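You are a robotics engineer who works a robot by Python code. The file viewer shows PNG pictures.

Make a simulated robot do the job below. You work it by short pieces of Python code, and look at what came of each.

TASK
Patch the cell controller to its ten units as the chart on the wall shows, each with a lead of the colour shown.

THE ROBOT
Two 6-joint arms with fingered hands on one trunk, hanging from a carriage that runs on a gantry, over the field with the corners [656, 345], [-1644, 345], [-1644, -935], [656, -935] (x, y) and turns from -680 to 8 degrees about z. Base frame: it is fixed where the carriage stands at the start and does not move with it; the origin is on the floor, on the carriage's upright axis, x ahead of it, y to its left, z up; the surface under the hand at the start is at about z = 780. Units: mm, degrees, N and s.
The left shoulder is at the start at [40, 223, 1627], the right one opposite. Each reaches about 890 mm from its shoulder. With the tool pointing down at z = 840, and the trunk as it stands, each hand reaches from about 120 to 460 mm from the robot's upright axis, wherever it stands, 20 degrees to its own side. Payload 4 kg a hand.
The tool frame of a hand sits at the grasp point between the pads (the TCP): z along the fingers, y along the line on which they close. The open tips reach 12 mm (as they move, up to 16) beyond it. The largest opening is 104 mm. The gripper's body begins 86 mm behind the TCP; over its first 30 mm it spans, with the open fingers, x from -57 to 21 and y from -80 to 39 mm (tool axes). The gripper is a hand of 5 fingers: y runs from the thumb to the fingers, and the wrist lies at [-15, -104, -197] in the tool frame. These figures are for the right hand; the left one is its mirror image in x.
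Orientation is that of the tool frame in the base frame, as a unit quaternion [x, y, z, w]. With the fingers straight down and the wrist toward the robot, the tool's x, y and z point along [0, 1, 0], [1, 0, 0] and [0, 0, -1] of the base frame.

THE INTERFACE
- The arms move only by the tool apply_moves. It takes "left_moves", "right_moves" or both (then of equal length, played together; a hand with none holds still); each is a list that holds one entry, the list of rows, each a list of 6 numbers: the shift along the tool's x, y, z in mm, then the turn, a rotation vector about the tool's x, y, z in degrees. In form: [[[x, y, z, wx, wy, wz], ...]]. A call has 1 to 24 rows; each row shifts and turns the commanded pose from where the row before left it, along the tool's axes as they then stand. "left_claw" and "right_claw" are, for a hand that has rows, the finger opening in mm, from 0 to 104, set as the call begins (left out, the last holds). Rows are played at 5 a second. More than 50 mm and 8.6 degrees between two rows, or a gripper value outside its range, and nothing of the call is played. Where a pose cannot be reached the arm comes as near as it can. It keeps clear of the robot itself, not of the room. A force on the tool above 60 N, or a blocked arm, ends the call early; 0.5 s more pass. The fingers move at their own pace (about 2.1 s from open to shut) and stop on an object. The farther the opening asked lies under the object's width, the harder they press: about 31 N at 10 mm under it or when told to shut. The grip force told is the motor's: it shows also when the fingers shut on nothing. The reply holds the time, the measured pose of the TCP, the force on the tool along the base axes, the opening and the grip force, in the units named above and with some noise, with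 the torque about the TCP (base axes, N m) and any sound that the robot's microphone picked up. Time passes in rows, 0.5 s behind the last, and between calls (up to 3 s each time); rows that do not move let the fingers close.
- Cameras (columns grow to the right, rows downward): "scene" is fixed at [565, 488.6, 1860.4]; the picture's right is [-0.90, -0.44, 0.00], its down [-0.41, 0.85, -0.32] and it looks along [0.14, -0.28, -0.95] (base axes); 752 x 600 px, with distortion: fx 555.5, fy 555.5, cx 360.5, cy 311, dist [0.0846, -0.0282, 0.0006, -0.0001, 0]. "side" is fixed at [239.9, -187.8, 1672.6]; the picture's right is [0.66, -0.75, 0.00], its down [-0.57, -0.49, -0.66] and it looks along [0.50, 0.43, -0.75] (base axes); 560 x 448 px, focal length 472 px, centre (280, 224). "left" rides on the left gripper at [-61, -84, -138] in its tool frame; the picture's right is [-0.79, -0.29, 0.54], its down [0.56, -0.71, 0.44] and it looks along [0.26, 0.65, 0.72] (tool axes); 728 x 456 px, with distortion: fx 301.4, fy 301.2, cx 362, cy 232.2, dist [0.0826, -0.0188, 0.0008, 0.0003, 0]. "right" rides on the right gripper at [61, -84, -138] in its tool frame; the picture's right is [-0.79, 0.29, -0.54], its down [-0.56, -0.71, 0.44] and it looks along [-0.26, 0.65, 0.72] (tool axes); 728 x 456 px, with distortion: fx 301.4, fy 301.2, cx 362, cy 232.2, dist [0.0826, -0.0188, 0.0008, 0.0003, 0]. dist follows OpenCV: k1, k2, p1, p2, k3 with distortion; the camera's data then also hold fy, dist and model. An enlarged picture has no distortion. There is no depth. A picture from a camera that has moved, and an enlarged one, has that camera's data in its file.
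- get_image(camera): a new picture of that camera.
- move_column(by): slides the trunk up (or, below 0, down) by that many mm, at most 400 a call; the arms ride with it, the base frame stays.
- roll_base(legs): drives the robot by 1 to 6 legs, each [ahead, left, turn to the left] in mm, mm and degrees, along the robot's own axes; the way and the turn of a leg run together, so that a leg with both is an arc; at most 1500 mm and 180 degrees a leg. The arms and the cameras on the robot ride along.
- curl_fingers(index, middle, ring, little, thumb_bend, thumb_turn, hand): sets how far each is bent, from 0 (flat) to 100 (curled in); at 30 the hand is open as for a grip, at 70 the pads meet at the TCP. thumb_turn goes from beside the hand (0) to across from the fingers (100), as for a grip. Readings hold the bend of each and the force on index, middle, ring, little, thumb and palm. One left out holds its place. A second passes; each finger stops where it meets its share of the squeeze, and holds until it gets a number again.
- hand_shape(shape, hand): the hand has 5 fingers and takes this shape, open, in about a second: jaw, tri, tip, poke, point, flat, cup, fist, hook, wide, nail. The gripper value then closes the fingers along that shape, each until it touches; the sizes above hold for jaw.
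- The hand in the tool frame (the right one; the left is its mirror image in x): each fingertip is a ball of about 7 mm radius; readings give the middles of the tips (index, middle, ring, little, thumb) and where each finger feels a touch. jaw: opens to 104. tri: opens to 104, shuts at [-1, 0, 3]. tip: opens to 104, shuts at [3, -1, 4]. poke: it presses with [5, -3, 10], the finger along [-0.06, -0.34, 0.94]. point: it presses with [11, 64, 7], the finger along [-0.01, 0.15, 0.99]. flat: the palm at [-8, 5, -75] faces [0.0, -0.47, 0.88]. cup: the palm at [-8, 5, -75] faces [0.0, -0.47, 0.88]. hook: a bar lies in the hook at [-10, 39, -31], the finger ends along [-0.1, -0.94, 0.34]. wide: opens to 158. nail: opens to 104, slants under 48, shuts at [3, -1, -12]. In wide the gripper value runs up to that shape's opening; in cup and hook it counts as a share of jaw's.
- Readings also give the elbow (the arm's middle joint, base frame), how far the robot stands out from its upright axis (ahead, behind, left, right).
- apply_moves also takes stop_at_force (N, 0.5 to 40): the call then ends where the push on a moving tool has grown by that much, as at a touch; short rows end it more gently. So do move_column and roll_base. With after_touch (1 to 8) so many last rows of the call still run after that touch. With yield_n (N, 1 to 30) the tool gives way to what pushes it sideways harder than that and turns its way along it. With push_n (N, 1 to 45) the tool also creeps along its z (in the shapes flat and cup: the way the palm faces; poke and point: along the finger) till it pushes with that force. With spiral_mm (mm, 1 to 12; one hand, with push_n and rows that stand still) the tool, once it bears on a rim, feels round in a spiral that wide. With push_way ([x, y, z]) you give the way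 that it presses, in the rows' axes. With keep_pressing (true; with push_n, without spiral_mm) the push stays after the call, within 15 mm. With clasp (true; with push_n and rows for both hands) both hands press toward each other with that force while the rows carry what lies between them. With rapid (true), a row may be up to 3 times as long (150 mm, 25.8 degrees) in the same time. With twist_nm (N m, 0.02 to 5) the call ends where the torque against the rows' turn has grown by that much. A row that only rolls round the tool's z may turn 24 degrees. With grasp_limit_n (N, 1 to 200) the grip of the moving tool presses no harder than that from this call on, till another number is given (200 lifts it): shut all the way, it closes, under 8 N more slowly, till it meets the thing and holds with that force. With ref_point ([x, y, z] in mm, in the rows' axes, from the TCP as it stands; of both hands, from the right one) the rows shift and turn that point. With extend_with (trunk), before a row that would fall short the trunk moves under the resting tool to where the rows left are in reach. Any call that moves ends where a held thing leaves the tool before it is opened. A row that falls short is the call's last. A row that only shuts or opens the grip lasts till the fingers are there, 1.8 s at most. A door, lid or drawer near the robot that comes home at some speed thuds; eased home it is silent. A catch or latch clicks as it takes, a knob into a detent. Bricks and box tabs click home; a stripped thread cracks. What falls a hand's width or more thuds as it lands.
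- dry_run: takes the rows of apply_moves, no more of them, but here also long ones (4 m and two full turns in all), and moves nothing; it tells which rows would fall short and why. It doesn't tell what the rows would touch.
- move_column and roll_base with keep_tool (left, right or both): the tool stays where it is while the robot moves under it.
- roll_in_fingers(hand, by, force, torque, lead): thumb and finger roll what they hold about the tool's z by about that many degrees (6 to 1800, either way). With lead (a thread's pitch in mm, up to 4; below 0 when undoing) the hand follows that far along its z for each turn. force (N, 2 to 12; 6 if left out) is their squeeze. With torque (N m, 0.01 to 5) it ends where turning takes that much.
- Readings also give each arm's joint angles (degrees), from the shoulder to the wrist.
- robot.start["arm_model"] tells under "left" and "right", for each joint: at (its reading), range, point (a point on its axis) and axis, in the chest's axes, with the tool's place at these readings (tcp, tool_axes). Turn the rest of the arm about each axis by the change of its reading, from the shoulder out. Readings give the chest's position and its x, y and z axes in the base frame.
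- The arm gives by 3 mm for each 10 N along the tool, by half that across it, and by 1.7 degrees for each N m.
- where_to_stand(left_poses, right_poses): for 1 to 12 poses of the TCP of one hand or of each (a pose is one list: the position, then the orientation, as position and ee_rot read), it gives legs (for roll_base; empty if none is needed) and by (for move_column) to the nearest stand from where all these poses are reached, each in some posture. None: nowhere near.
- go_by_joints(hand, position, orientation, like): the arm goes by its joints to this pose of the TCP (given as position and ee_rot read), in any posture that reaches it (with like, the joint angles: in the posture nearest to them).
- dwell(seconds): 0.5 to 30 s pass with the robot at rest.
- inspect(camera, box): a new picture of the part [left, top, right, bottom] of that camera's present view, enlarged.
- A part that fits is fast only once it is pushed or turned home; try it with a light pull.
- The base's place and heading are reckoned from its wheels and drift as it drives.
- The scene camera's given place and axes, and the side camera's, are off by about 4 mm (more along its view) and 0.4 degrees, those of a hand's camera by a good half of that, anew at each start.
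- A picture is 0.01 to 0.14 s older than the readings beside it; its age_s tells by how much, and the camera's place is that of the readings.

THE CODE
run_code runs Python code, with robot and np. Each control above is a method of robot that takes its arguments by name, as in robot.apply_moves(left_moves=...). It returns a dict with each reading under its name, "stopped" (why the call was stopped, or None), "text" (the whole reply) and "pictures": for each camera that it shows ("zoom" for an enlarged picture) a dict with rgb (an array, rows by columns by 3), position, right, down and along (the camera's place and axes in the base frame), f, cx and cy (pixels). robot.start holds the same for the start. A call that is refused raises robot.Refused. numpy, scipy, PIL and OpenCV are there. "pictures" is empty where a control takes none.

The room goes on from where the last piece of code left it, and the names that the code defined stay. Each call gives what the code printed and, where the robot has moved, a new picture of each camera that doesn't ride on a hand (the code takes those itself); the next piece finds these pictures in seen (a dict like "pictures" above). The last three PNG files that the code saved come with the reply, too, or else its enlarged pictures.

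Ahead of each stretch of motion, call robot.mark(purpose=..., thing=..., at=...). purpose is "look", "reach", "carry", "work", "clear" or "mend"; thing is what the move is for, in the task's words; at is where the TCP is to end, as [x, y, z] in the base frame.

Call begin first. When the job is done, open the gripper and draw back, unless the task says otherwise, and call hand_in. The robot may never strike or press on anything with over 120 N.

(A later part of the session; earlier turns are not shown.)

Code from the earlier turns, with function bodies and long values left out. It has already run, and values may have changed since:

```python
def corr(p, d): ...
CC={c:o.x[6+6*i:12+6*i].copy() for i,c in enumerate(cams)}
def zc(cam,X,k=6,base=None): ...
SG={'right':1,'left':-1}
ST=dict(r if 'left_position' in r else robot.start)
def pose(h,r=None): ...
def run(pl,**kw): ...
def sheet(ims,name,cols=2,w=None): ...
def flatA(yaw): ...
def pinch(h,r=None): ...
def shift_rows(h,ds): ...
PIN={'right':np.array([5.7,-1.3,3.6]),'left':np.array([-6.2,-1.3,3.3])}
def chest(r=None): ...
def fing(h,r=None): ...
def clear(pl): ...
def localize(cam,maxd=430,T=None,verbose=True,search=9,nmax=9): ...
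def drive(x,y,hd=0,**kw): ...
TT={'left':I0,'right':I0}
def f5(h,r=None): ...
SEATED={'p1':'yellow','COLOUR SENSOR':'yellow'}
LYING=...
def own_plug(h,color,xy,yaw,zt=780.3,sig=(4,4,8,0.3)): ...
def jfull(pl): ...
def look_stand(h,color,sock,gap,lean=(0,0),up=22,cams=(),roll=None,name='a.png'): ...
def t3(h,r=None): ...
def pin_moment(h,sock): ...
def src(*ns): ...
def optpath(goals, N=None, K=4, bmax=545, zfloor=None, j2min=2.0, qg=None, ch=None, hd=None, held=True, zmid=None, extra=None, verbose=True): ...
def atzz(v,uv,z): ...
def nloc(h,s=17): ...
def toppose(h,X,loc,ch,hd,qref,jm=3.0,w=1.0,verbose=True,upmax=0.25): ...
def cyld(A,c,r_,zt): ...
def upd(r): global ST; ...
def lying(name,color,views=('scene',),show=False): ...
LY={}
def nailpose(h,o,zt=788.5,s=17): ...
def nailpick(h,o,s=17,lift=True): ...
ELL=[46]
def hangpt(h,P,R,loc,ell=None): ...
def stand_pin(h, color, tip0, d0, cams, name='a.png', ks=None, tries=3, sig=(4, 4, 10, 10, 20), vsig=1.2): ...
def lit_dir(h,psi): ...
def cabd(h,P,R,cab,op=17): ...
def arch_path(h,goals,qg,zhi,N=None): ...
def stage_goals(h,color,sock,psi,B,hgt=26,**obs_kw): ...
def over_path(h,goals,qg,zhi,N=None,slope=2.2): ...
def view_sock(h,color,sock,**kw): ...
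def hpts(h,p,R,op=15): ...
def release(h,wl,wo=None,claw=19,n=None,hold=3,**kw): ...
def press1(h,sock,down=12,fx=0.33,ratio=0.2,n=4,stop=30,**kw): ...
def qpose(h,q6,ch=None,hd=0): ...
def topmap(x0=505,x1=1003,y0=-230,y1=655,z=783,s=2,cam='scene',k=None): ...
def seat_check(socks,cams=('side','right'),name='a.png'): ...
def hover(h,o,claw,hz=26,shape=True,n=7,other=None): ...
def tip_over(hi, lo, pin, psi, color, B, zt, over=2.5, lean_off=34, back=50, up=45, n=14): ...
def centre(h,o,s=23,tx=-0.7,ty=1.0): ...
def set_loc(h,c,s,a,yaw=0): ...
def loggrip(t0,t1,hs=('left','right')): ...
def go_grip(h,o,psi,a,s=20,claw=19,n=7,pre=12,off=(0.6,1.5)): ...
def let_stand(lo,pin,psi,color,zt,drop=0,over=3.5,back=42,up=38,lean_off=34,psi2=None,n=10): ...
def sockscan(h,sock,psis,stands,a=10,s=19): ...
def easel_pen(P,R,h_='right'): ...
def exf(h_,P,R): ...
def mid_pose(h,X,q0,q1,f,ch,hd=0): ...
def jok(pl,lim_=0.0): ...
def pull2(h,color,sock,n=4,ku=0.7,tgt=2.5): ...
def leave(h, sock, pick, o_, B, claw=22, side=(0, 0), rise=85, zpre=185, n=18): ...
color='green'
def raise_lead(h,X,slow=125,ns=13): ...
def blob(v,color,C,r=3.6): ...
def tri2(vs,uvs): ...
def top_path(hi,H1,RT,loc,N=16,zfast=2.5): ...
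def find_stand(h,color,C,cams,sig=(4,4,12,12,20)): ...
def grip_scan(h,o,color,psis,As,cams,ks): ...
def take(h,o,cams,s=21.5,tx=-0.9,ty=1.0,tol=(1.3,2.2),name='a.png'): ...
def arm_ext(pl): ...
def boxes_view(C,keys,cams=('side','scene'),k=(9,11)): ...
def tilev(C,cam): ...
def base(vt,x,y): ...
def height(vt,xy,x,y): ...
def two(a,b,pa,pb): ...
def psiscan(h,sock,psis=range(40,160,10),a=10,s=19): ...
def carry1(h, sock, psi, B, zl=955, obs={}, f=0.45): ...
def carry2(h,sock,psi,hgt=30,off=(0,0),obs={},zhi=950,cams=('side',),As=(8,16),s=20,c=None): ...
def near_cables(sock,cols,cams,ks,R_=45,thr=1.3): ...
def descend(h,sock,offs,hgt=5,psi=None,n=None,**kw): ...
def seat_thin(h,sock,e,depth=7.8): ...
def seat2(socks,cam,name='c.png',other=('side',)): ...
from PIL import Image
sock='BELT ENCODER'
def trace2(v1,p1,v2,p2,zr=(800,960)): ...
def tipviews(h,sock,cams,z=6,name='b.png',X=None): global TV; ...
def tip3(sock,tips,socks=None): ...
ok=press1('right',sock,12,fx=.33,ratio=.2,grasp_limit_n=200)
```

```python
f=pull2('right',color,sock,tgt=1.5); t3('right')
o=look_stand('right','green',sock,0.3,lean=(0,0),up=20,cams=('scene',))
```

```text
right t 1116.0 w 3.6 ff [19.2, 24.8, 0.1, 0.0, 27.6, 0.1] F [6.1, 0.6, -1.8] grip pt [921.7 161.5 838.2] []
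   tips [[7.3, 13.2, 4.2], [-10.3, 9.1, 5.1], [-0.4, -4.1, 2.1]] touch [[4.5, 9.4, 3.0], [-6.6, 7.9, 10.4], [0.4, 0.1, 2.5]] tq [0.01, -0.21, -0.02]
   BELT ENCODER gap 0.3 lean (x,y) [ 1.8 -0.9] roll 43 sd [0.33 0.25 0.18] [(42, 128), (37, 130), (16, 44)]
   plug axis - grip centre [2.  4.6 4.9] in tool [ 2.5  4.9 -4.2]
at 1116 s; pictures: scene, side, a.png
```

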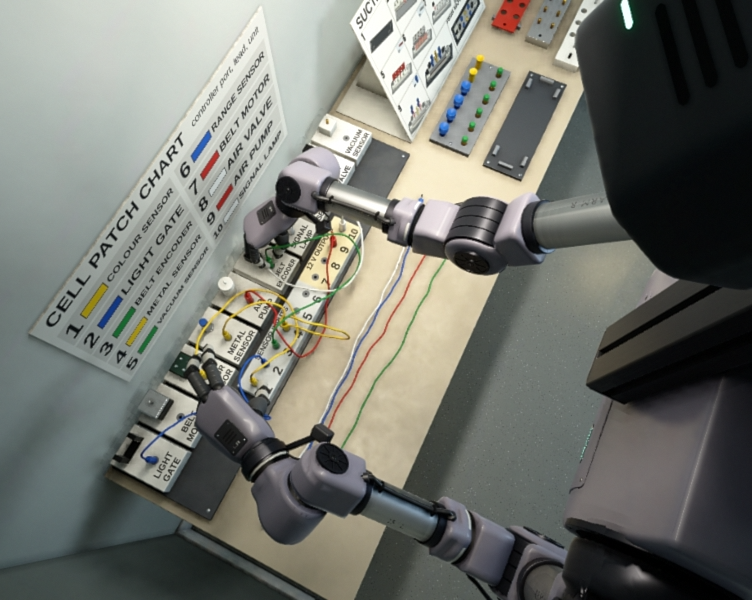

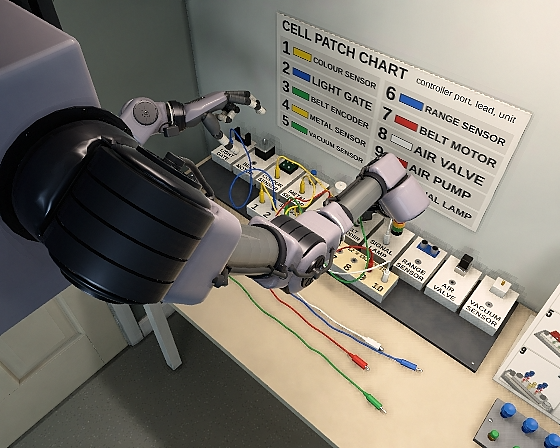

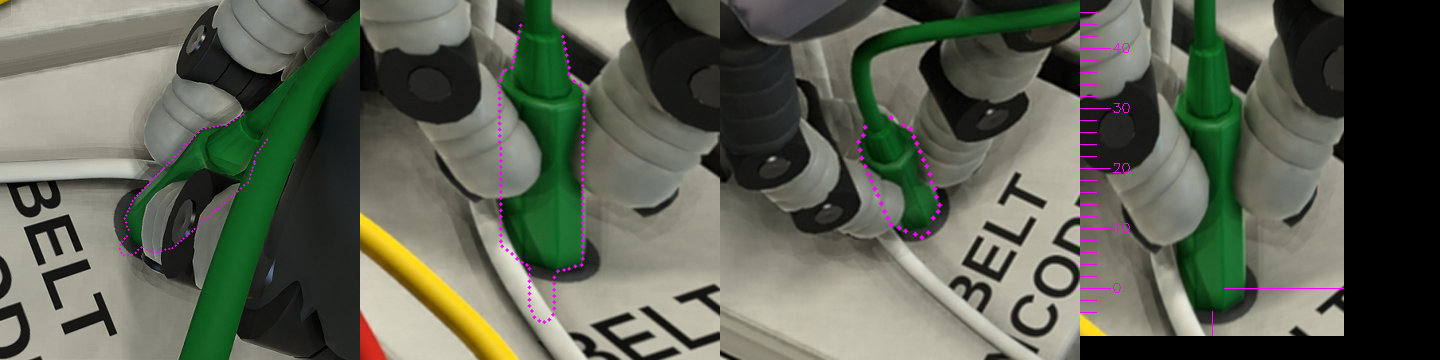

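```python
SEATED[sock]='green'; HOLD=set()
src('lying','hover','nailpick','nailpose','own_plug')
print({k:(np.round(v[0]).tolist(),np.round(v[1]).tolist(),v[2]) for k,v in LYING.items()})
s1=zc('scene',np.array([660,540,785.]),6); Image.fromarray(s1['rgb']).save('a.png')
```

```text
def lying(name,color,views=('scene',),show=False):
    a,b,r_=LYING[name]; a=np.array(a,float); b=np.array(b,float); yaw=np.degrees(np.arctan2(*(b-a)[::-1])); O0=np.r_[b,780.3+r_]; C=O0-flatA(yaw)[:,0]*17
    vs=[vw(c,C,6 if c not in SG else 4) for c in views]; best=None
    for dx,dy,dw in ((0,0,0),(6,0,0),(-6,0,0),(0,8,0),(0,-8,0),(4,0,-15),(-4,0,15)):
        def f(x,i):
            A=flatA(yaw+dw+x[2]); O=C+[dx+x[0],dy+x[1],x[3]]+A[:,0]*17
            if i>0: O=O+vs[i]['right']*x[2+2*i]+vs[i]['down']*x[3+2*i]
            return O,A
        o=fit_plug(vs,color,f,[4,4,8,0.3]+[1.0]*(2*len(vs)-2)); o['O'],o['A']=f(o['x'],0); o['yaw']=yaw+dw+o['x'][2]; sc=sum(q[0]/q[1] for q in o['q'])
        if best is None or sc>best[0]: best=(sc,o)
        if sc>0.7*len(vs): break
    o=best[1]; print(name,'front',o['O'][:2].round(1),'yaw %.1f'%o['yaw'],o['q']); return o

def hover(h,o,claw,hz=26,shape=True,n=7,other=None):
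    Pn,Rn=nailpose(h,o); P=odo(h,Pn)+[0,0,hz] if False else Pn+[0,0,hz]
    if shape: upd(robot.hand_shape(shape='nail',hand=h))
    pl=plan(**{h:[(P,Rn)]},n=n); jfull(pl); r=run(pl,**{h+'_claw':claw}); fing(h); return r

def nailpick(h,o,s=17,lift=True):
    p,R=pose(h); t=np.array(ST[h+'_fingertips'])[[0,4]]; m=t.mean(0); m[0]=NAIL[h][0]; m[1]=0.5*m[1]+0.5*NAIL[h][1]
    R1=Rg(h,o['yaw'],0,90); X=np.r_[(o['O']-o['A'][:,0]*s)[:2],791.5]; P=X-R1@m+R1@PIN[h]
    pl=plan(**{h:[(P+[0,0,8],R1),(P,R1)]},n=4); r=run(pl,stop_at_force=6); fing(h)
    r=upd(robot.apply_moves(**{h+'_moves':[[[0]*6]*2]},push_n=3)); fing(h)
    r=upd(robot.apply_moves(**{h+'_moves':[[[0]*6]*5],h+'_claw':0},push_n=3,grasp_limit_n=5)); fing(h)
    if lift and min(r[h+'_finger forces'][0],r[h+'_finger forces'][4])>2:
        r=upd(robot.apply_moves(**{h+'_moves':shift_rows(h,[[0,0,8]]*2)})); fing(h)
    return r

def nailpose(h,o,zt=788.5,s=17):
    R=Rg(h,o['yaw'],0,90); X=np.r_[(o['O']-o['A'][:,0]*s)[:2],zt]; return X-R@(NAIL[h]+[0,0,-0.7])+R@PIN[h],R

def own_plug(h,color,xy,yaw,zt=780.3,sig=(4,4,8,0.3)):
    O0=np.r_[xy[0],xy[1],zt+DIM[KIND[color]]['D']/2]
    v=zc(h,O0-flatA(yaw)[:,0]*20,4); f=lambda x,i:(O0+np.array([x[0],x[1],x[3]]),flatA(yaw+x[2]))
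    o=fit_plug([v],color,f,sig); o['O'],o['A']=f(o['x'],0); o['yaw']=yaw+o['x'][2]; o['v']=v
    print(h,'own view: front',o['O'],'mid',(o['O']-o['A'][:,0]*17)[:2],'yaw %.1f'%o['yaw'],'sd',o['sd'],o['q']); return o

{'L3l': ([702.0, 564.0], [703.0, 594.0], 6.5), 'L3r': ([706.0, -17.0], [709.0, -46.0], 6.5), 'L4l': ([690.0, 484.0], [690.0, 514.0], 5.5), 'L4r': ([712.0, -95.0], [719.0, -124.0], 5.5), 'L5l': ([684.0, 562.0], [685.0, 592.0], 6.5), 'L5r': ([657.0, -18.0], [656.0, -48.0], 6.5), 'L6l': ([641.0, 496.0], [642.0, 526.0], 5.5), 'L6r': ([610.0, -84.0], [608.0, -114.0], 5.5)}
at 1116 s; pictures: a.png
```

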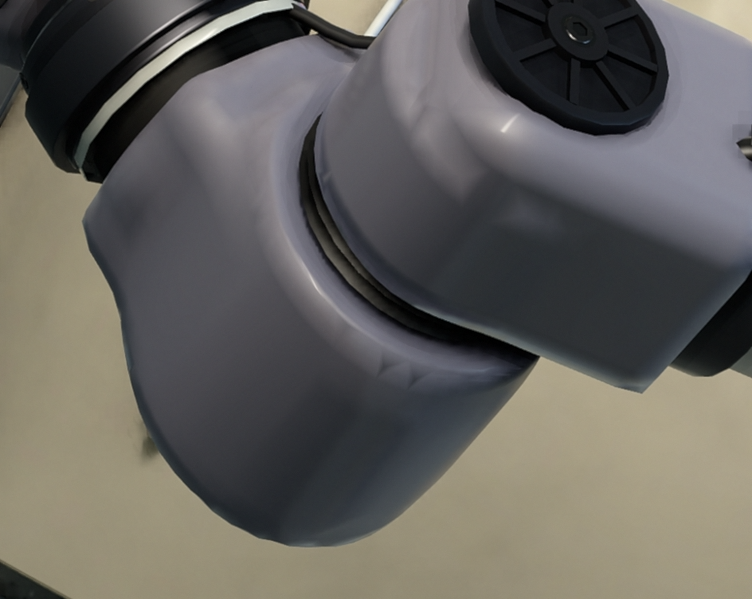

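```python
o_=dict(O=np.array([642,526,785.8]),A=flatA(87.5),yaw=87.5); B=(137,283)
pl,Pn=leave('right',sock,'left',o_,B,side=(-3,0),rise=95)
```

```text
pick [642. 507. 773.] [  4  -5  76  -3 -41  -2] e0 j7
  right 21 rows; end q [-17.  11. 128.  36. -76.  -6.] j2 margin 8.4 err 0.0 min|q6| 62 max joint step 8 row max 25 mm 2.1 deg
  left 21 rows; end q [  6.  -8. 109.  -5. -76.  -5.] j2 margin 4.0 err 0.0 min|q6| 47 max joint step 3 row max 8 mm 2.3 deg
  right lowest 832 lowest over panel 832 max x 986 y -69..194
  left lowest 950 lowest over panel 950 max x 865 y 397..583
  hands apart 262; pinch distance max 452
   right clear: disc2/mDIP 2 @0, disc1/mDIP 3 @0, dENC/mDIP 3 @0, disc3/rPIP 5 @0
   left clear: >25
   right [[916, 166, 839], [914, 166, 850], [912, 166, 916], [875, 155, 953], [816, 138, 965], [755, 119, 961], [696, 101, 949]]
   left [[812, 405, 1042], [812, 421, 1036], [812, 436, 1026], [813, 452, 1014], [813, 468, 999], [814, 484, 983], [814, 500, 966]]
at 1116 s; pictures: none, as the robot has not moved
```

```python
robot.mark(purpose='clear',thing='green plug in BELT ENCODER',at=[float(v) for v in pl['right'][-1][0]])
if jok(pl):
    r=run(pl,right_claw=22,left_claw=30); f5('right'); f5('left')
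    if not r['stopped'] and np.linalg.norm(r['right_force'])<2.5:
        robot.mark(purpose='reach',thing='green lead (5), left plug',at=[float(v) for v in Pn])
        r=drive(*B); f5('right'); f5('left')
for h_ in SG: TT[h_]=localize(h_,T=TT[h_]) or TT[h_]
seat2(['BELT ENCODER'],'right')
```

```text
right t 1121.5 w 24.5 ff [0.1, 0.1, 0.0, 0.1, 0.1, 0.0] F [-0.2, 0.0, -0.5] grip pt [667.8  88.2 941.1] []
  left t 1121.5 w 28.5 ff [0.0, 0.0, 0.0, 0.0, 0.0, 0.0] F [0.4, -0.2, 0.0] grip pt [813.2 515.8 956.8] []
  right t 1123.2 w 24.5 ff [0.0, 0.1, 0.0, 0.0, 0.0, 0.0] F [-0.5, -0.1, -0.2] grip pt [498.1  85.5 940.9] []
  left t 1123.2 w 28.5 ff [0.0, 0.0, 0.0, 0.1, 0.0, 0.0] F [0.6, -0.4, -0.3] grip pt [643.1 513.3 954.8] []
right 4 marks, residual med 0.02 max 0.02 panel-odom at pinch [-0.18  1.69 -0.8 ] rot [ 0.06  0.19 -0.06]
left 14 marks, residual med 0.04 max 0.10 panel-odom at pinch [0.15 0.29 1.08] rot [ 0.02  0.   -0.18]
   BELT ENCODER gap 0.1 lean (x,y) [-0.  -0.3] roll -18 sd [0.38 0.47 0.27] [(47, 94), (28, 49)]
at 1123 s; pictures: scene, side, c.png
```

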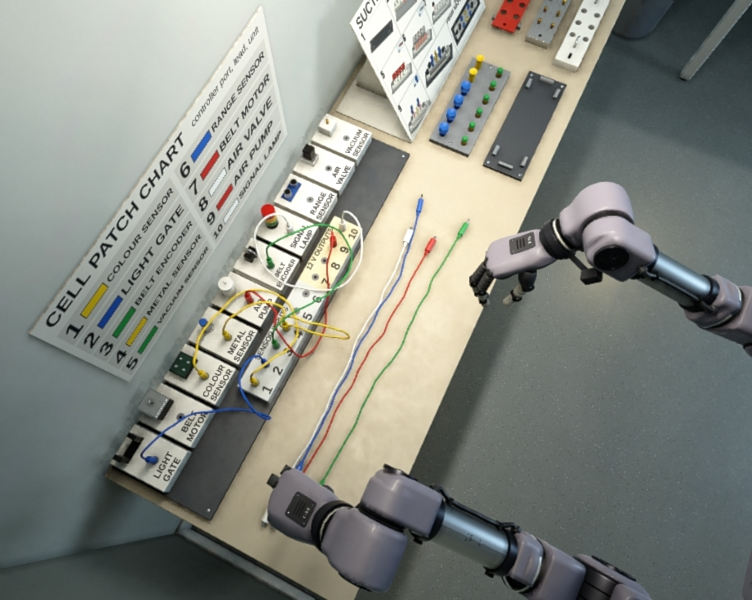

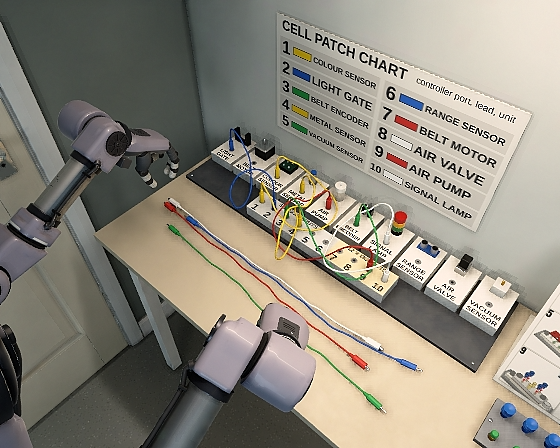

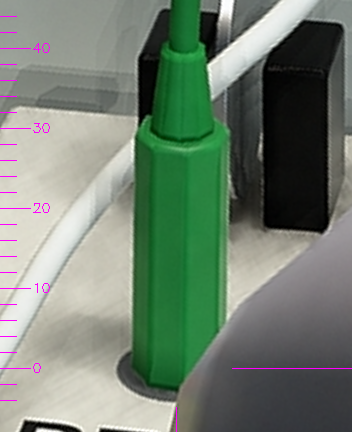

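```python
o=lying('L6l','green',views=('left','side')); LY['L6l']=o
o2=lying('L6r','green',views=('scene','side')); LY['L6r']=o2
s1=robot.inspect(camera='scene',box=[300,0,500,160])['pictures']['zoom']; s1=corr(s1,CC['scene'])
s2=robot.inspect(camera='side',box=[420,250,560,448])['pictures']['zoom']; s2=corr(s2,CC['side'])
Image.fromarray(s1['rgb']).save('a.png'); Image.fromarray(s2['rgb']).save('b.png'); sheet(o['ov']+o2['ov'],'c.png',4)
```

```text
L6l front [642.8 526. ] yaw 86.6 [(101, 123), (49, 58)]
L6r front [ 608. -114.] yaw -94.8 [(62, 71), (88, 100)]
at 1123 s; pictures: a.png, b.png, c.png
```

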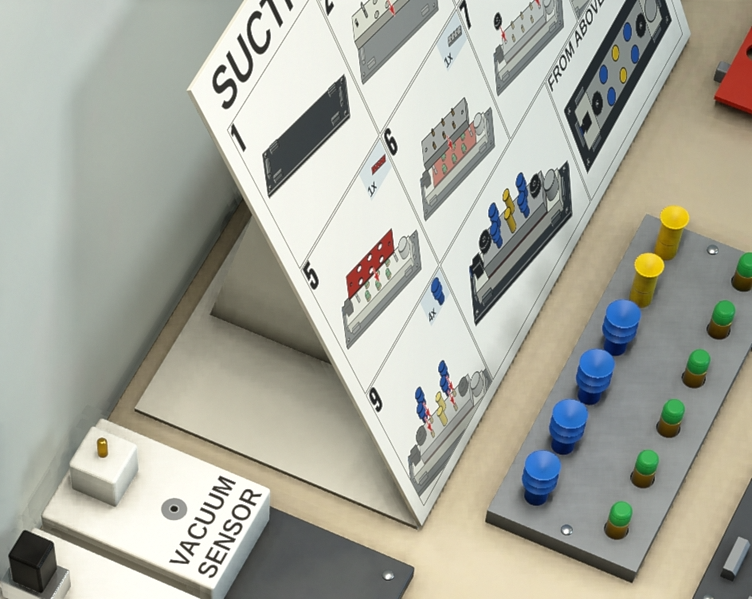

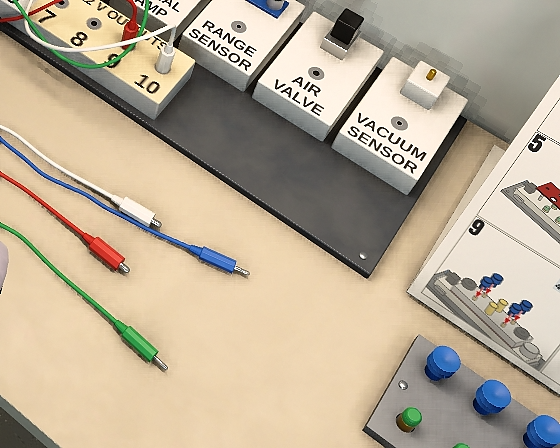

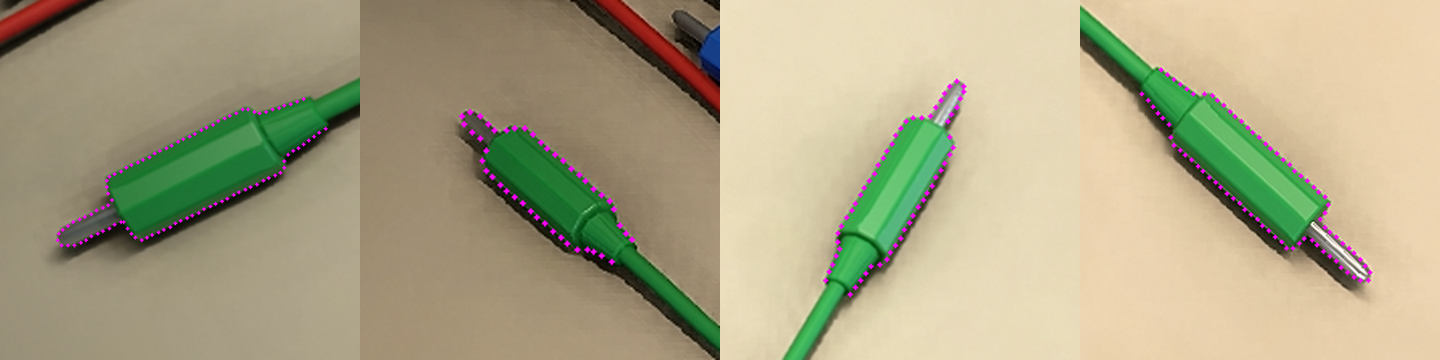

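```python
c1=atzz(s1,np.array([420,526.]),781); c2=atzz(s1,np.array([135,410.]),783); c3=atzz(s1,np.array([690,38.]),781); print(c1.round(0),c2.round(0),c3.round(0))
a,b=atzz(s1,np.array([188,93.]),800),atzz(s1,np.array([188,93.]),1100); t=(c1[1]-a[1])/(b[1]-a[1]); print('top corner',(a+t*(b-a)).round(0)); print('strut',atzz(s1,np.array([212,315.]),783).round(0))
h='left'; color='green'
robot.mark(purpose='reach',thing='green lead (5), left plug',at=[float(v) for v in nailpose('left',o)[0]])
r=hover('left',o,21,n=9)
oo=own_plug('left',color,o['O'][:2],o['yaw']); sheet(oo['ov'],'a.png',2)
```

```text
[ 799. -249.  781.] [ 989. -246.  783.] [ 797. -669.  781.]
top corner [ 950. -249. 1041.]
strut [ 979. -331.  783.]
  left 9 rows; end q [  3.  -5.  82.  -2. -47.  -4.] j2 margin 3.9 err 0.0 min|q6| 47 max joint step 4 row max 20 mm 0.1 deg
  left bend [72.0, 93.0, 95.0, 96.0, 50.0, 100.0] tips [-6.4, 17.3, -10.9] [-1.7, -18.9, -13.4] ff 0.0 0.1 w 21.9 grip 0.0 F [0.0, -1.0, 0.9] touch [] tipsw [[660.9, 503.9, 814.3], [625.0, 510.9, 815.7]] 
left own view: front [642.19 526.87 785.92] mid [641.2 509.9] yaw 86.7 sd [0.18 0.14 0.19 0.28] [(101, 190)]
at 1127 s; pictures: scene, side, a.png
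```

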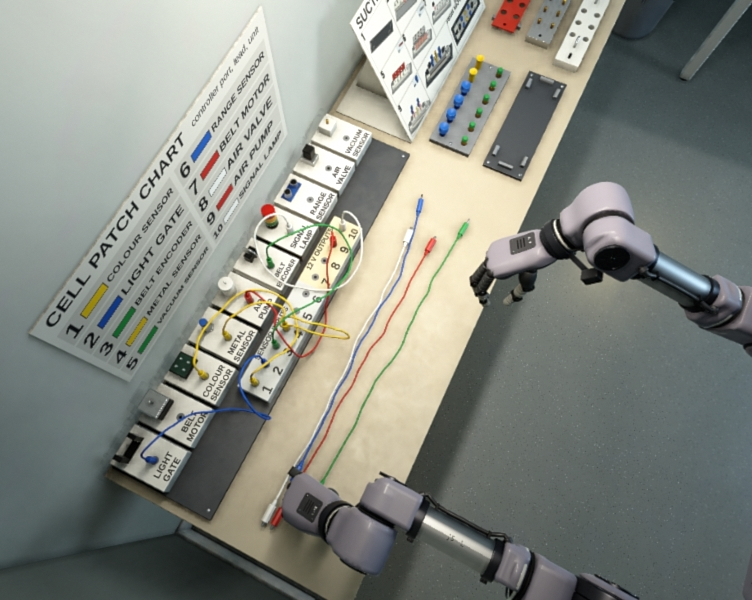

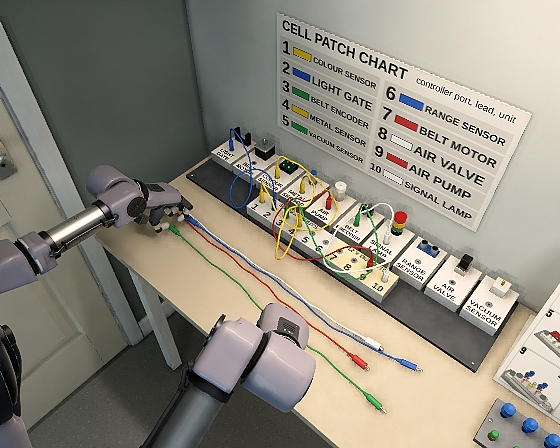

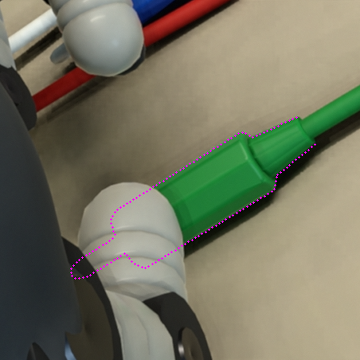

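```python
robot.mark(purpose='reach',thing='green lead (5), left plug',at=[float(v) for v in nailpose('left',oo)[0]])
r=nailpick('left',oo)
v=zc('left',pinch('left'),3); Image.fromarray(v['rgb']).save('a.png')
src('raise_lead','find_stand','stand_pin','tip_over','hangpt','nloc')
```

```text
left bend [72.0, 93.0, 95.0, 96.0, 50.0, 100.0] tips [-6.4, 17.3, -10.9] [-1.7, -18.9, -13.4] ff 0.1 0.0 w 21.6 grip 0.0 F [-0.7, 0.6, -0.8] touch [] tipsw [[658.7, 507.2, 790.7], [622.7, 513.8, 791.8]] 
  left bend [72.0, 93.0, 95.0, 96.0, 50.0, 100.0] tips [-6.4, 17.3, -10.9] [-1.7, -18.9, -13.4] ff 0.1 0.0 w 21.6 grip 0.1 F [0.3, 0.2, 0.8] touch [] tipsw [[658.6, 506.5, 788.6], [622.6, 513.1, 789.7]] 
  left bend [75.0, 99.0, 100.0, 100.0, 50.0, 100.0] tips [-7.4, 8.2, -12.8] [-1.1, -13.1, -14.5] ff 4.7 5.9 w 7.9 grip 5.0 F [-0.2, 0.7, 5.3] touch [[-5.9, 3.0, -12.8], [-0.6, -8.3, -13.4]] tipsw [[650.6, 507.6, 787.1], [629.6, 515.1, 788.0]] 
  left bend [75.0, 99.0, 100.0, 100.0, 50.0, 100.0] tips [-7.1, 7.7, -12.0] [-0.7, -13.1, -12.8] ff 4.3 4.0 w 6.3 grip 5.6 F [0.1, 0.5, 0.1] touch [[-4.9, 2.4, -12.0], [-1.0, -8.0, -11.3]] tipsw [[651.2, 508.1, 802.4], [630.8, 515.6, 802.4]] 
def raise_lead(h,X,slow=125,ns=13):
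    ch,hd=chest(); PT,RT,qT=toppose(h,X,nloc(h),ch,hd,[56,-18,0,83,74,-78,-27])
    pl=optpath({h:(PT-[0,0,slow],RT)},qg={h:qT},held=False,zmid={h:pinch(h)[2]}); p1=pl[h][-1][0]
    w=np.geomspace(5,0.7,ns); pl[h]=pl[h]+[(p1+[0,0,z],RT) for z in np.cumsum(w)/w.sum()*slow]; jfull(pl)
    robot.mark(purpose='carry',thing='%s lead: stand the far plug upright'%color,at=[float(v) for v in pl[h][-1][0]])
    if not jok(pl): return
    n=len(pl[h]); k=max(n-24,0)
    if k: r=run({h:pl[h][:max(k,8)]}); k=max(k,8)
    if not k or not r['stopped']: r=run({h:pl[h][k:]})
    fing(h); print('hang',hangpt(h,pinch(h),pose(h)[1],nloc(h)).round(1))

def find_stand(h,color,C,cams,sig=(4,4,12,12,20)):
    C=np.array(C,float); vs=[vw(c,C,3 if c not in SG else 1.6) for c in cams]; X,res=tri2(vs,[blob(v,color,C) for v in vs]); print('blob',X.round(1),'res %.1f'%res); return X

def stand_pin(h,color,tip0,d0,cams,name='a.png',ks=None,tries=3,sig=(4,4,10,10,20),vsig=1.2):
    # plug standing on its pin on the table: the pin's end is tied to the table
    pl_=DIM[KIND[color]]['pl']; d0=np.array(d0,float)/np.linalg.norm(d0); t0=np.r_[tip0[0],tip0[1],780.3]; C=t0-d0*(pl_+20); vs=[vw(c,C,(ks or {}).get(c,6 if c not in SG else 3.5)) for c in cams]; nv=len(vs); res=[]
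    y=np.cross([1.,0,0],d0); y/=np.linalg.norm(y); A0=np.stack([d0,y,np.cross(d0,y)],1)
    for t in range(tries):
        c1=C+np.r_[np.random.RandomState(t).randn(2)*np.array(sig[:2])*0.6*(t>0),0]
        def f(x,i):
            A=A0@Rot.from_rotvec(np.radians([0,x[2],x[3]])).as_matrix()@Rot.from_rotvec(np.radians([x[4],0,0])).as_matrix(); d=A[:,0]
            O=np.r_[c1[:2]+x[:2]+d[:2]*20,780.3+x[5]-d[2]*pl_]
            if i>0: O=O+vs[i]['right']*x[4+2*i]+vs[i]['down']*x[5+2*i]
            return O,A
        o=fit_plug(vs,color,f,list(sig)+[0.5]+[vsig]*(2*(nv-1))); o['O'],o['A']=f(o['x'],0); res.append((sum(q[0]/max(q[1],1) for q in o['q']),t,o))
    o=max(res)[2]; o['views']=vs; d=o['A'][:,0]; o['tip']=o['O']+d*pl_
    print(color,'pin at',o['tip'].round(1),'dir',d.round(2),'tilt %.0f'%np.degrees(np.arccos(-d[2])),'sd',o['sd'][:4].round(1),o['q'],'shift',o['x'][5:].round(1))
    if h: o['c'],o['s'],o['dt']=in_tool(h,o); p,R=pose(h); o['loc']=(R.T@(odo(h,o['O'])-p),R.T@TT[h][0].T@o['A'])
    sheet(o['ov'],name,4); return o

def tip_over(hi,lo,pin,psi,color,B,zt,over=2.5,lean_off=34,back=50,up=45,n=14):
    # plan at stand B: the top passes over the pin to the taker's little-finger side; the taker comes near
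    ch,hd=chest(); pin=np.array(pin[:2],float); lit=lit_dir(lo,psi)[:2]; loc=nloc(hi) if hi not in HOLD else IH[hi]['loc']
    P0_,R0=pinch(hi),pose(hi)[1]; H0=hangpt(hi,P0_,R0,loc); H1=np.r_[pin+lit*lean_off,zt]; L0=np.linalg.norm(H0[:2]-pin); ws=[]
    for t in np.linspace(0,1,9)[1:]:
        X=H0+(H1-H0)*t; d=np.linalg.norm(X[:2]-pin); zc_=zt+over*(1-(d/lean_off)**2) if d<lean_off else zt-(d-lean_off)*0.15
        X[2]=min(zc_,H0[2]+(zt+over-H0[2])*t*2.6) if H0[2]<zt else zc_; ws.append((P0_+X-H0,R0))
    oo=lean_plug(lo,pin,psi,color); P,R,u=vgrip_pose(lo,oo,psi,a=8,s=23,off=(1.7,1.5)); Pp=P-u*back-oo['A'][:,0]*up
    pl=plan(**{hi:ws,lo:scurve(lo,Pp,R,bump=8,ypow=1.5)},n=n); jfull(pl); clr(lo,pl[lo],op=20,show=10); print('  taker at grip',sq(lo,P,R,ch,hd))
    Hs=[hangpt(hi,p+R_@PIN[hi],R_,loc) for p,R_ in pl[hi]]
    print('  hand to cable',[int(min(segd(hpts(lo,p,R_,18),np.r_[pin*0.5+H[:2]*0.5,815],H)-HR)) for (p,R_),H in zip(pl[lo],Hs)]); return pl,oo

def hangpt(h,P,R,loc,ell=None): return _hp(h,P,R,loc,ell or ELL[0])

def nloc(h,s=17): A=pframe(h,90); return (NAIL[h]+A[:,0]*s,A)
at 1132 s; pictures: scene, side, a.png
```

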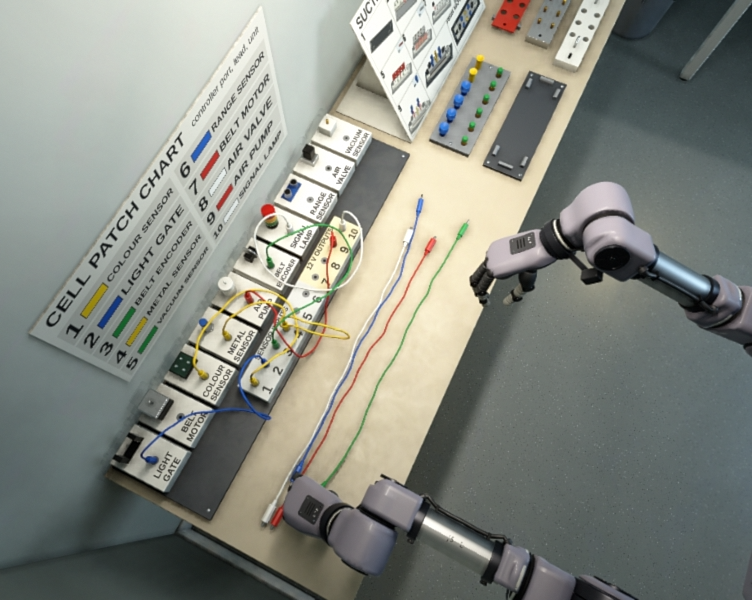

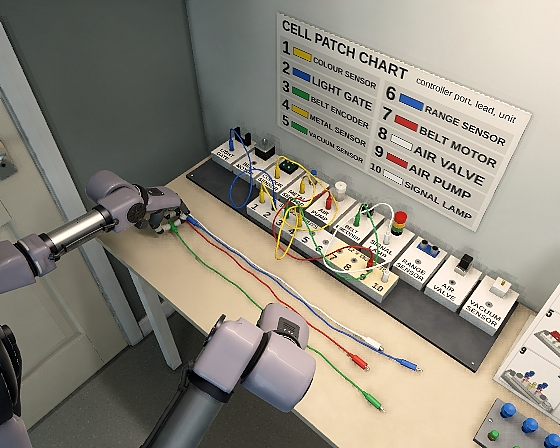

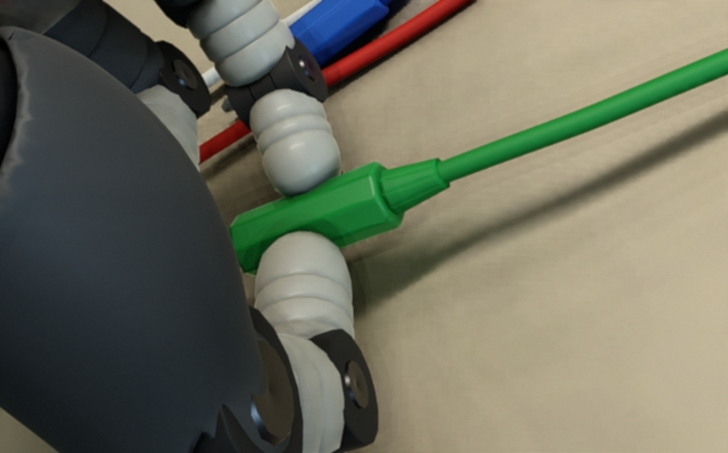

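```python
LYING.pop('L6l',None); LYING.pop('L6r',None); HOLD=set(); ELL[0]=46
def lift_mid(h,X,B,Xtop,f=0.55):
    ch,hd=chest(); chB=np.array([B[0],B[1],ch[2]]); PT,RT,qT=toppose(h,Xtop,nloc(h),chB,0,[56,-18,0,83,74,-78,-27])
    g,q=mid_pose(h,np.array(X,float),np.array(ST[h+'_joint angles']),qT,f,ch); pl=optpath({h:g},qg={h:q},held=False,zmid={h:pinch(h)[2]}); jfull(pl)
    print([(p+R@PIN[h]).round(0).astype(int).tolist() for p,R in pl[h]]); return pl
B=(137,70); pl=lift_mid('left',[622,350,1120],B,[612,40,1381]); clear({'left':pl['left'],'right':[pose('right')]*len(pl['left'])})
```

```text
top left [ 48.  -6.  90.  84. -87. -27.] j2 14.6 pinch [ 703.   29. 1332.] hang [ 612.   40. 1381.] pin dir [ 0.97  0.02 -0.25] index side [-0.97 -0.02  0.25] z [-0.13 -0.83 -0.55] wrist [ 728.  198. 1356.] cost 0.1
  left 11 rows; end q [  0.  -7. 130.  46. -68. -17.] j2 margin 4.9 err 0.0 min|q6| 46 max joint step 8 row max 37 mm 5.6 deg
[[642, 501, 803], [640, 485, 837], [638, 470, 870], [636, 454, 903], [634, 437, 937], [632, 422, 970], [630, 406, 1003], [627, 390, 1037], [625, 374, 1070], [623, 358, 1103], [622, 350, 1120]]
  left lowest 796 lowest over panel 9999 max x 693 y 339..581
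  right lowest 936 lowest over panel 9999 max x 553 y -68..107
  hands apart 279; pinch distance max 467
at 1132 s; pictures: none, as the robot has not moved
```

```python
robot.mark(purpose='carry',thing='green lead: stand the far plug upright',at=[612.,40.,1381.])
if jok(pl):
    r=run(pl); fing('left')
    if min(r['left_finger forces'][0],r['left_finger forces'][4])>1.5:
        r=drive(*B); fing('left')
        if not r['stopped']:
            ch=chest()[0]; raise_lead('left',[ch[0]+475,ch[1]-30,1381])
```

```text
left bend [75.0, 99.0, 100.0, 100.0, 50.0, 100.0] tips [-7.1, 7.7, -12.0] [-0.7, -13.1, -12.8] ff 3.9 3.9 w 6.2 grip 5.2 F [-0.6, 0.2, -0.3] touch [[-2.8, 2.9, -8.5], [-0.8, -7.1, -8.8]] tipsw [[622.4, 356.5, 1135.6], [610.6, 367.3, 1120.9]] 
  left bend [75.0, 99.0, 100.0, 100.0, 50.0, 100.0] tips [-7.1, 7.7, -12.0] [-0.8, -11.3, -13.2] ff 4.5 4.0 w 5.9 grip 5.1 F [-0.1, 0.0, 0.4] touch [[-4.5, 3.1, -7.6], [-1.9, -7.5, -10.0]] tipsw [[620.9, 148.8, 1134.3], [610.2, 159.3, 1121.0]] 
top left [ 48.  -6.  90.  84. -87. -28.] j2 14.3 pinch [ 703.   30. 1332.] hang [ 612.   41. 1381.] pin dir [ 0.97  0.02 -0.25] index side [-0.97 -0.02  0.25] z [-0.12 -0.83 -0.54] wrist [ 728.  200. 1356.] cost 0.1
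  left 21 rows; end q [ 48.  -6.  90.  84. -87. -28.] j2 margin 6.4 err 0.0 min|q6| 69 max joint step 9 row max 25 mm 6.7 deg
  left bend [75.0, 99.0, 100.0, 100.0, 50.0, 100.0] tips [-7.1, 7.7, -12.0] [0.8, -11.7, -13.2] ff 3.9 3.9 w 5.5 grip 4.6 F [0.7, 0.6, -0.5] touch [[-3.0, 3.2, -7.0], [-2.2, -6.8, -9.4]] tipsw [[705.4, 35.4, 1347.7], [709.0, 47.4, 1330.8]] 
hang [ 611.4   38.6 1380.4]
at 1142 s; pictures: scene, side
```

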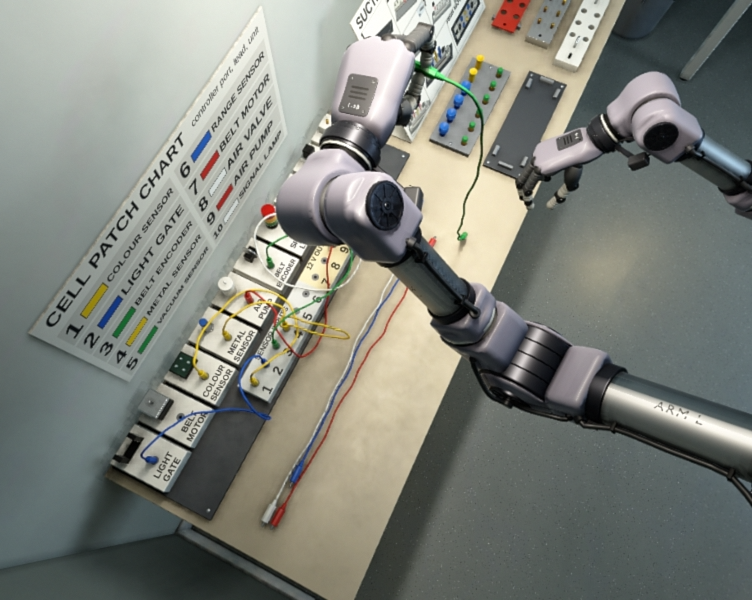

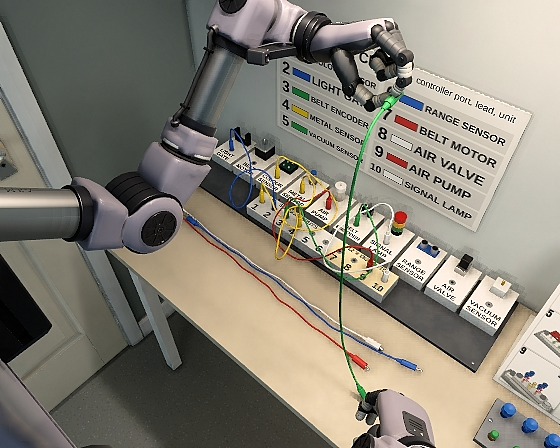

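```python
TT['right']=localize('right',T=TT['right']) or TT['right']
X=find_stand('right',color,[603,-60,805],['scene','right'])
o=stand_pin('right',color,X[:2]+[0,-18],[0,-0.6,-0.8],['right','scene','side']); print(chest())
```

```text
right only 1 marks
blob [602.1 -84.4 787. ] res 0.4
green pin at [600.8 -95.8 780.3] dir [-0.01 -0.65 -0.76] tilt 41 sd [0.4 0.3 0.5 0.7] [(30, 75), (28, 34), (37, 77)] shift [-0.  -0.  -0.4  0.2 -0.7]
   in tool: at tips level [170.3 180.6] s 277.7 a 58 yaw -16
(array([ 137.1,   71.1, 1392.1]), 0.23491137972277357)
at 1142 s; pictures: a.png
```

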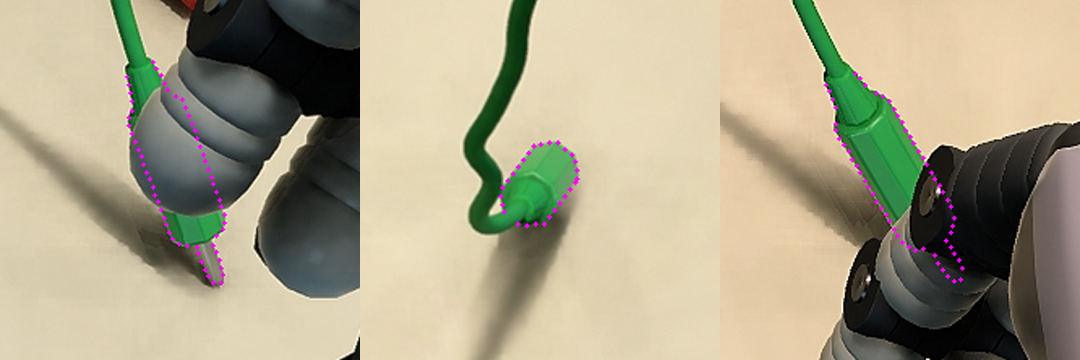

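```python
robot.mark(purpose='carry',thing='green lead: stand the far plug upright',at=[float(v) for v in pose('left')[0]+[0,-78,0]])
r=drive(133,-7); fing('left')
o=stand_pin('right',color,o['tip'][:2],[0,-0.7,-0.7],['right','scene','side'])
print(hangpt('left',pinch('left'),pose('left')[1],nloc('left')).round(1), lit_dir('right',115))
pl,oo=tip_over('left','right',o['tip'],115,color,None,1406)
```

```text
left bend [75.0, 99.0, 100.0, 100.0, 50.0, 100.0] tips [-7.1, 7.7, -12.0] [0.8, -11.7, -13.2] ff 3.7 3.9 w 5.5 grip 4.7 F [-0.1, -0.5, -1.0] touch [[-3.0, 2.2, -8.3], [-2.3, -7.2, -9.2]] tipsw [[702.2, -45.1, 1346.9], [705.8, -33.2, 1330.1]] 
green pin at [599.3 -97.4 780.3] dir [-0.03 -0.83 -0.55] tilt 56 sd [1.  0.7 1.7 3.2] [(63, 80), (0, 41), (48, 88)] shift [-0.  -0.   0.   1.7 -0.3]
   in tool: at tips level [592.5 358.9] s 643.7 a 74 yaw -20
[ 608.2  -41.3 1379.6] [ 0.42 -0.91  0.  ]
  left 14 rows; end q [ 52. -19.  84.  72. -85. -29.] j2 margin 1.9 err 0.0 min|q6| 85 max joint step 1 row max 8 mm 0.0 deg
  right 14 rows; end q [ 10.   4.  84.  45. -68. -22.] j2 margin 15.8 err 0.0 min|q6| 68 max joint step 4 row max 13 mm 0.8 deg
   right clear: >10
  taker at grip [  6  -3  84  37 -65 -24] e0 j8
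  hand to cable [141, 130, 120, 110, 100, 91, 82, 73, 65, 59, 54, 50, 47, 46]
at 1143 s; pictures: scene, side, a.png
```

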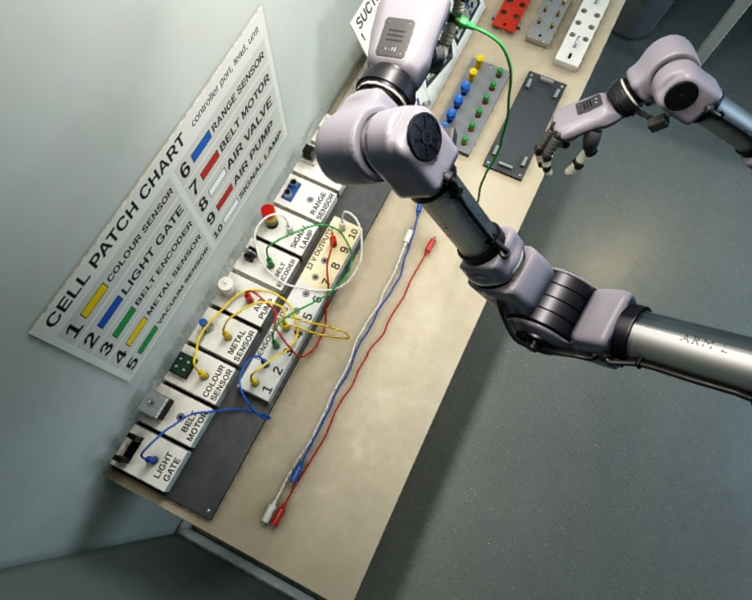

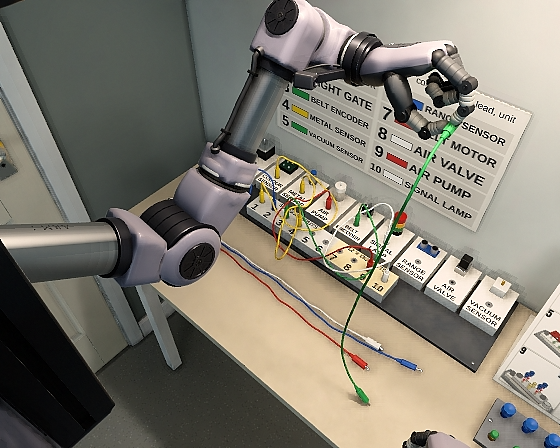

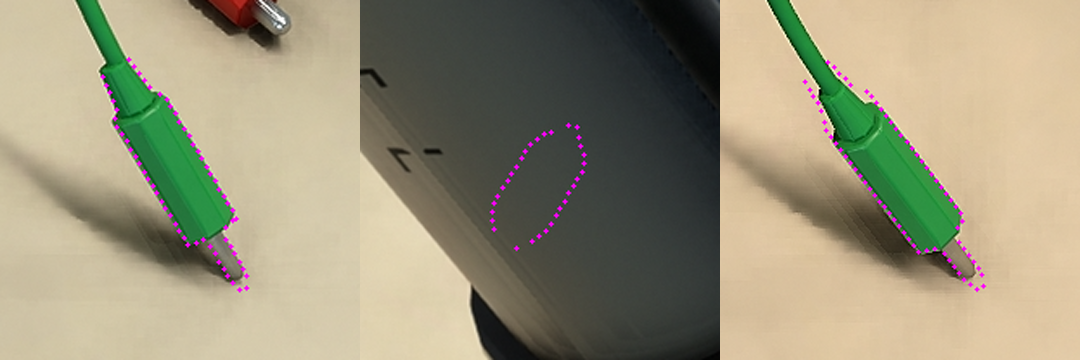

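```python
robot.mark(purpose='reach',thing='standing plug of the green lead',at=[float(v) for v in pl['right'][-1][0]])
if jok(pl): r=run(pl); fing('left')
print(hangpt('left',pinch('left'),pose('left')[1],nloc('left')).round(1))
TT['right']=localize('right',T=TT['right']) or TT['right']
o=stand_pin('right',color,[600,-96],oo['A'][:,0]*0.6+np.array([0,0,-0.4]),['right','side'],sig=(5,5,14,14,20),tries=5)
```

```text
left bend [75.0, 99.0, 100.0, 100.0, 50.0, 100.0] tips [-7.1, 7.7, -12.0] [0.8, -11.7, -13.2] ff 3.9 4.0 w 5.5 grip 5.3 F [-0.1, 0.6, -0.7] touch [[-3.3, 3.0, -7.3], [-1.6, -5.9, -9.4]] tipsw [[708.8, -131.6, 1374.7], [712.4, -119.7, 1357.8]] 
[ 614.7 -127.7 1407.5]
right 21 marks, residual med 0.05 max 0.27 panel-odom at pinch [-0.79  1.48 -2.1 ] rot [ 0.07  0.14 -0.15]
green pin at [601.2 -94.8 780.4] dir [-0.06  0.2  -0.98] tilt 12 sd [0.1 0.3 0.3 0.3] [(49, 74), (38, 49)] shift [0.1 1.1 0.6]
   in tool: at tips level [65.1  0.5] s 76.6 a 16 yaw -0
at 1147 s; pictures: scene, side, a.png
```

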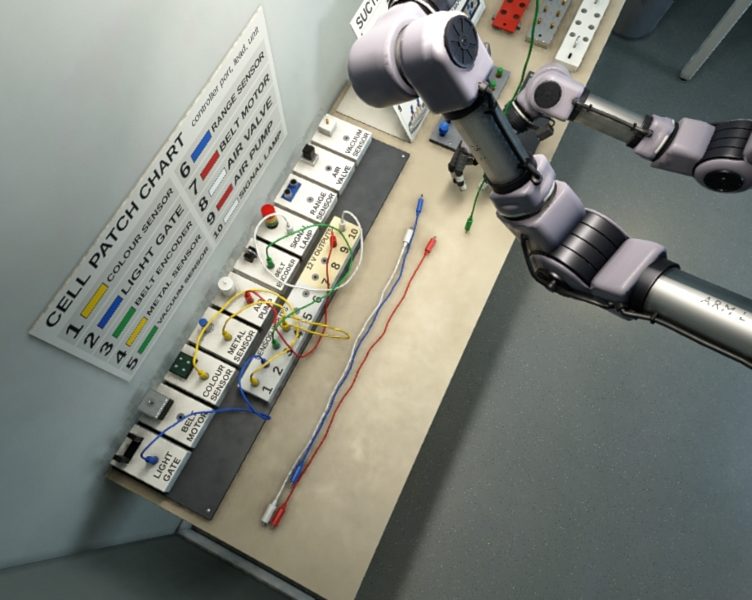

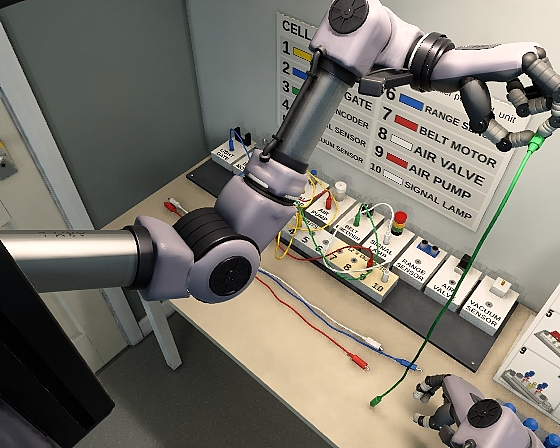

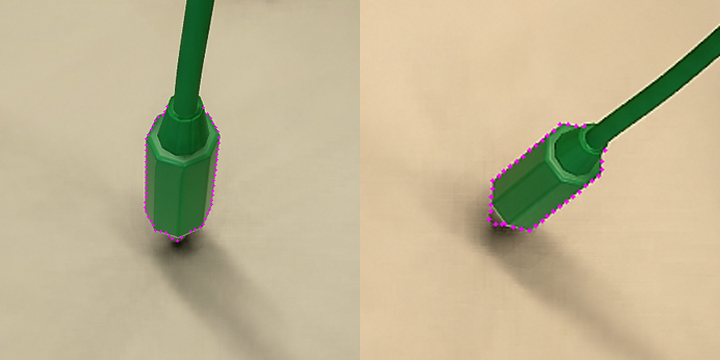

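```python
o=stand_pin('right',color,o['tip'][:2],o['A'][:,0],['right','side','scene'],sig=(2,2,5,5,20))
grip_scan('right',o,color,[100,110,120,130],[7,10,13],['side','scene','right'],[4,5,1.5])
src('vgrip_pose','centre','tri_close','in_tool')
```

```text
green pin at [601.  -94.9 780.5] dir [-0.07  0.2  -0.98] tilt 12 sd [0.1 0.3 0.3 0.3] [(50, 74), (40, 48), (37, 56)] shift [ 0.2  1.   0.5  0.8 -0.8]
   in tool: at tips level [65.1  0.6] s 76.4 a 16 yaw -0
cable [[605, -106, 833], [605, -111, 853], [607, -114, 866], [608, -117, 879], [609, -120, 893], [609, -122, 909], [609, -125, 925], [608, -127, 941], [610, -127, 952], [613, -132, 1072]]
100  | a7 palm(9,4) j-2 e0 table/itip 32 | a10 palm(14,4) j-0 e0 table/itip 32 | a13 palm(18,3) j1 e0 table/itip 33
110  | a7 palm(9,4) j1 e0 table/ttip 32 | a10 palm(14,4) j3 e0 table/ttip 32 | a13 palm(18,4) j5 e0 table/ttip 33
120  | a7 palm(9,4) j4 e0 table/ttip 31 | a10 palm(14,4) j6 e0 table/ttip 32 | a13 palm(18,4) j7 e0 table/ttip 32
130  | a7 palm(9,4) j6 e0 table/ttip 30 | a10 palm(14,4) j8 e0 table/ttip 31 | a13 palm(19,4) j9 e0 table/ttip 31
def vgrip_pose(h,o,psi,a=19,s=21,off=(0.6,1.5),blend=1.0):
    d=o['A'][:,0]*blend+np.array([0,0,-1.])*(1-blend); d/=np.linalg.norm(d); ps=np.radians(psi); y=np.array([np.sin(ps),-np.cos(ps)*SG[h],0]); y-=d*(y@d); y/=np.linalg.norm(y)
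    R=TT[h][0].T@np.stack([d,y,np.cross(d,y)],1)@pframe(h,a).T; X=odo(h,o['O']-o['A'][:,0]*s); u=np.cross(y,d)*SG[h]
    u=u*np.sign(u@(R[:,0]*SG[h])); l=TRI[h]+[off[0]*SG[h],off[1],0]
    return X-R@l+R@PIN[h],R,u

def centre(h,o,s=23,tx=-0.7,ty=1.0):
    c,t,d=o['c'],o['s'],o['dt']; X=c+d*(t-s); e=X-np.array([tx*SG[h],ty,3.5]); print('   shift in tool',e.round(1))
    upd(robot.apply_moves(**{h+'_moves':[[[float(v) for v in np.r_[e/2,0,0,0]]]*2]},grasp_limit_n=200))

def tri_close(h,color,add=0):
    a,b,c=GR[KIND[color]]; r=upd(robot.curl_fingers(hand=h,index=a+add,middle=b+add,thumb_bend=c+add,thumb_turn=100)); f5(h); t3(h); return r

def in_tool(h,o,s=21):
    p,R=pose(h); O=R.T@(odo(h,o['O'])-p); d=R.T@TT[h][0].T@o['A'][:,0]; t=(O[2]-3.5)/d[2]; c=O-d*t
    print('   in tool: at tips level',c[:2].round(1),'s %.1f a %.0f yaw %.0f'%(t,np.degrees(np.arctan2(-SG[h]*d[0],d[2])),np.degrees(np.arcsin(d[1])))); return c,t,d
at 1147 s; pictures: a.png
```

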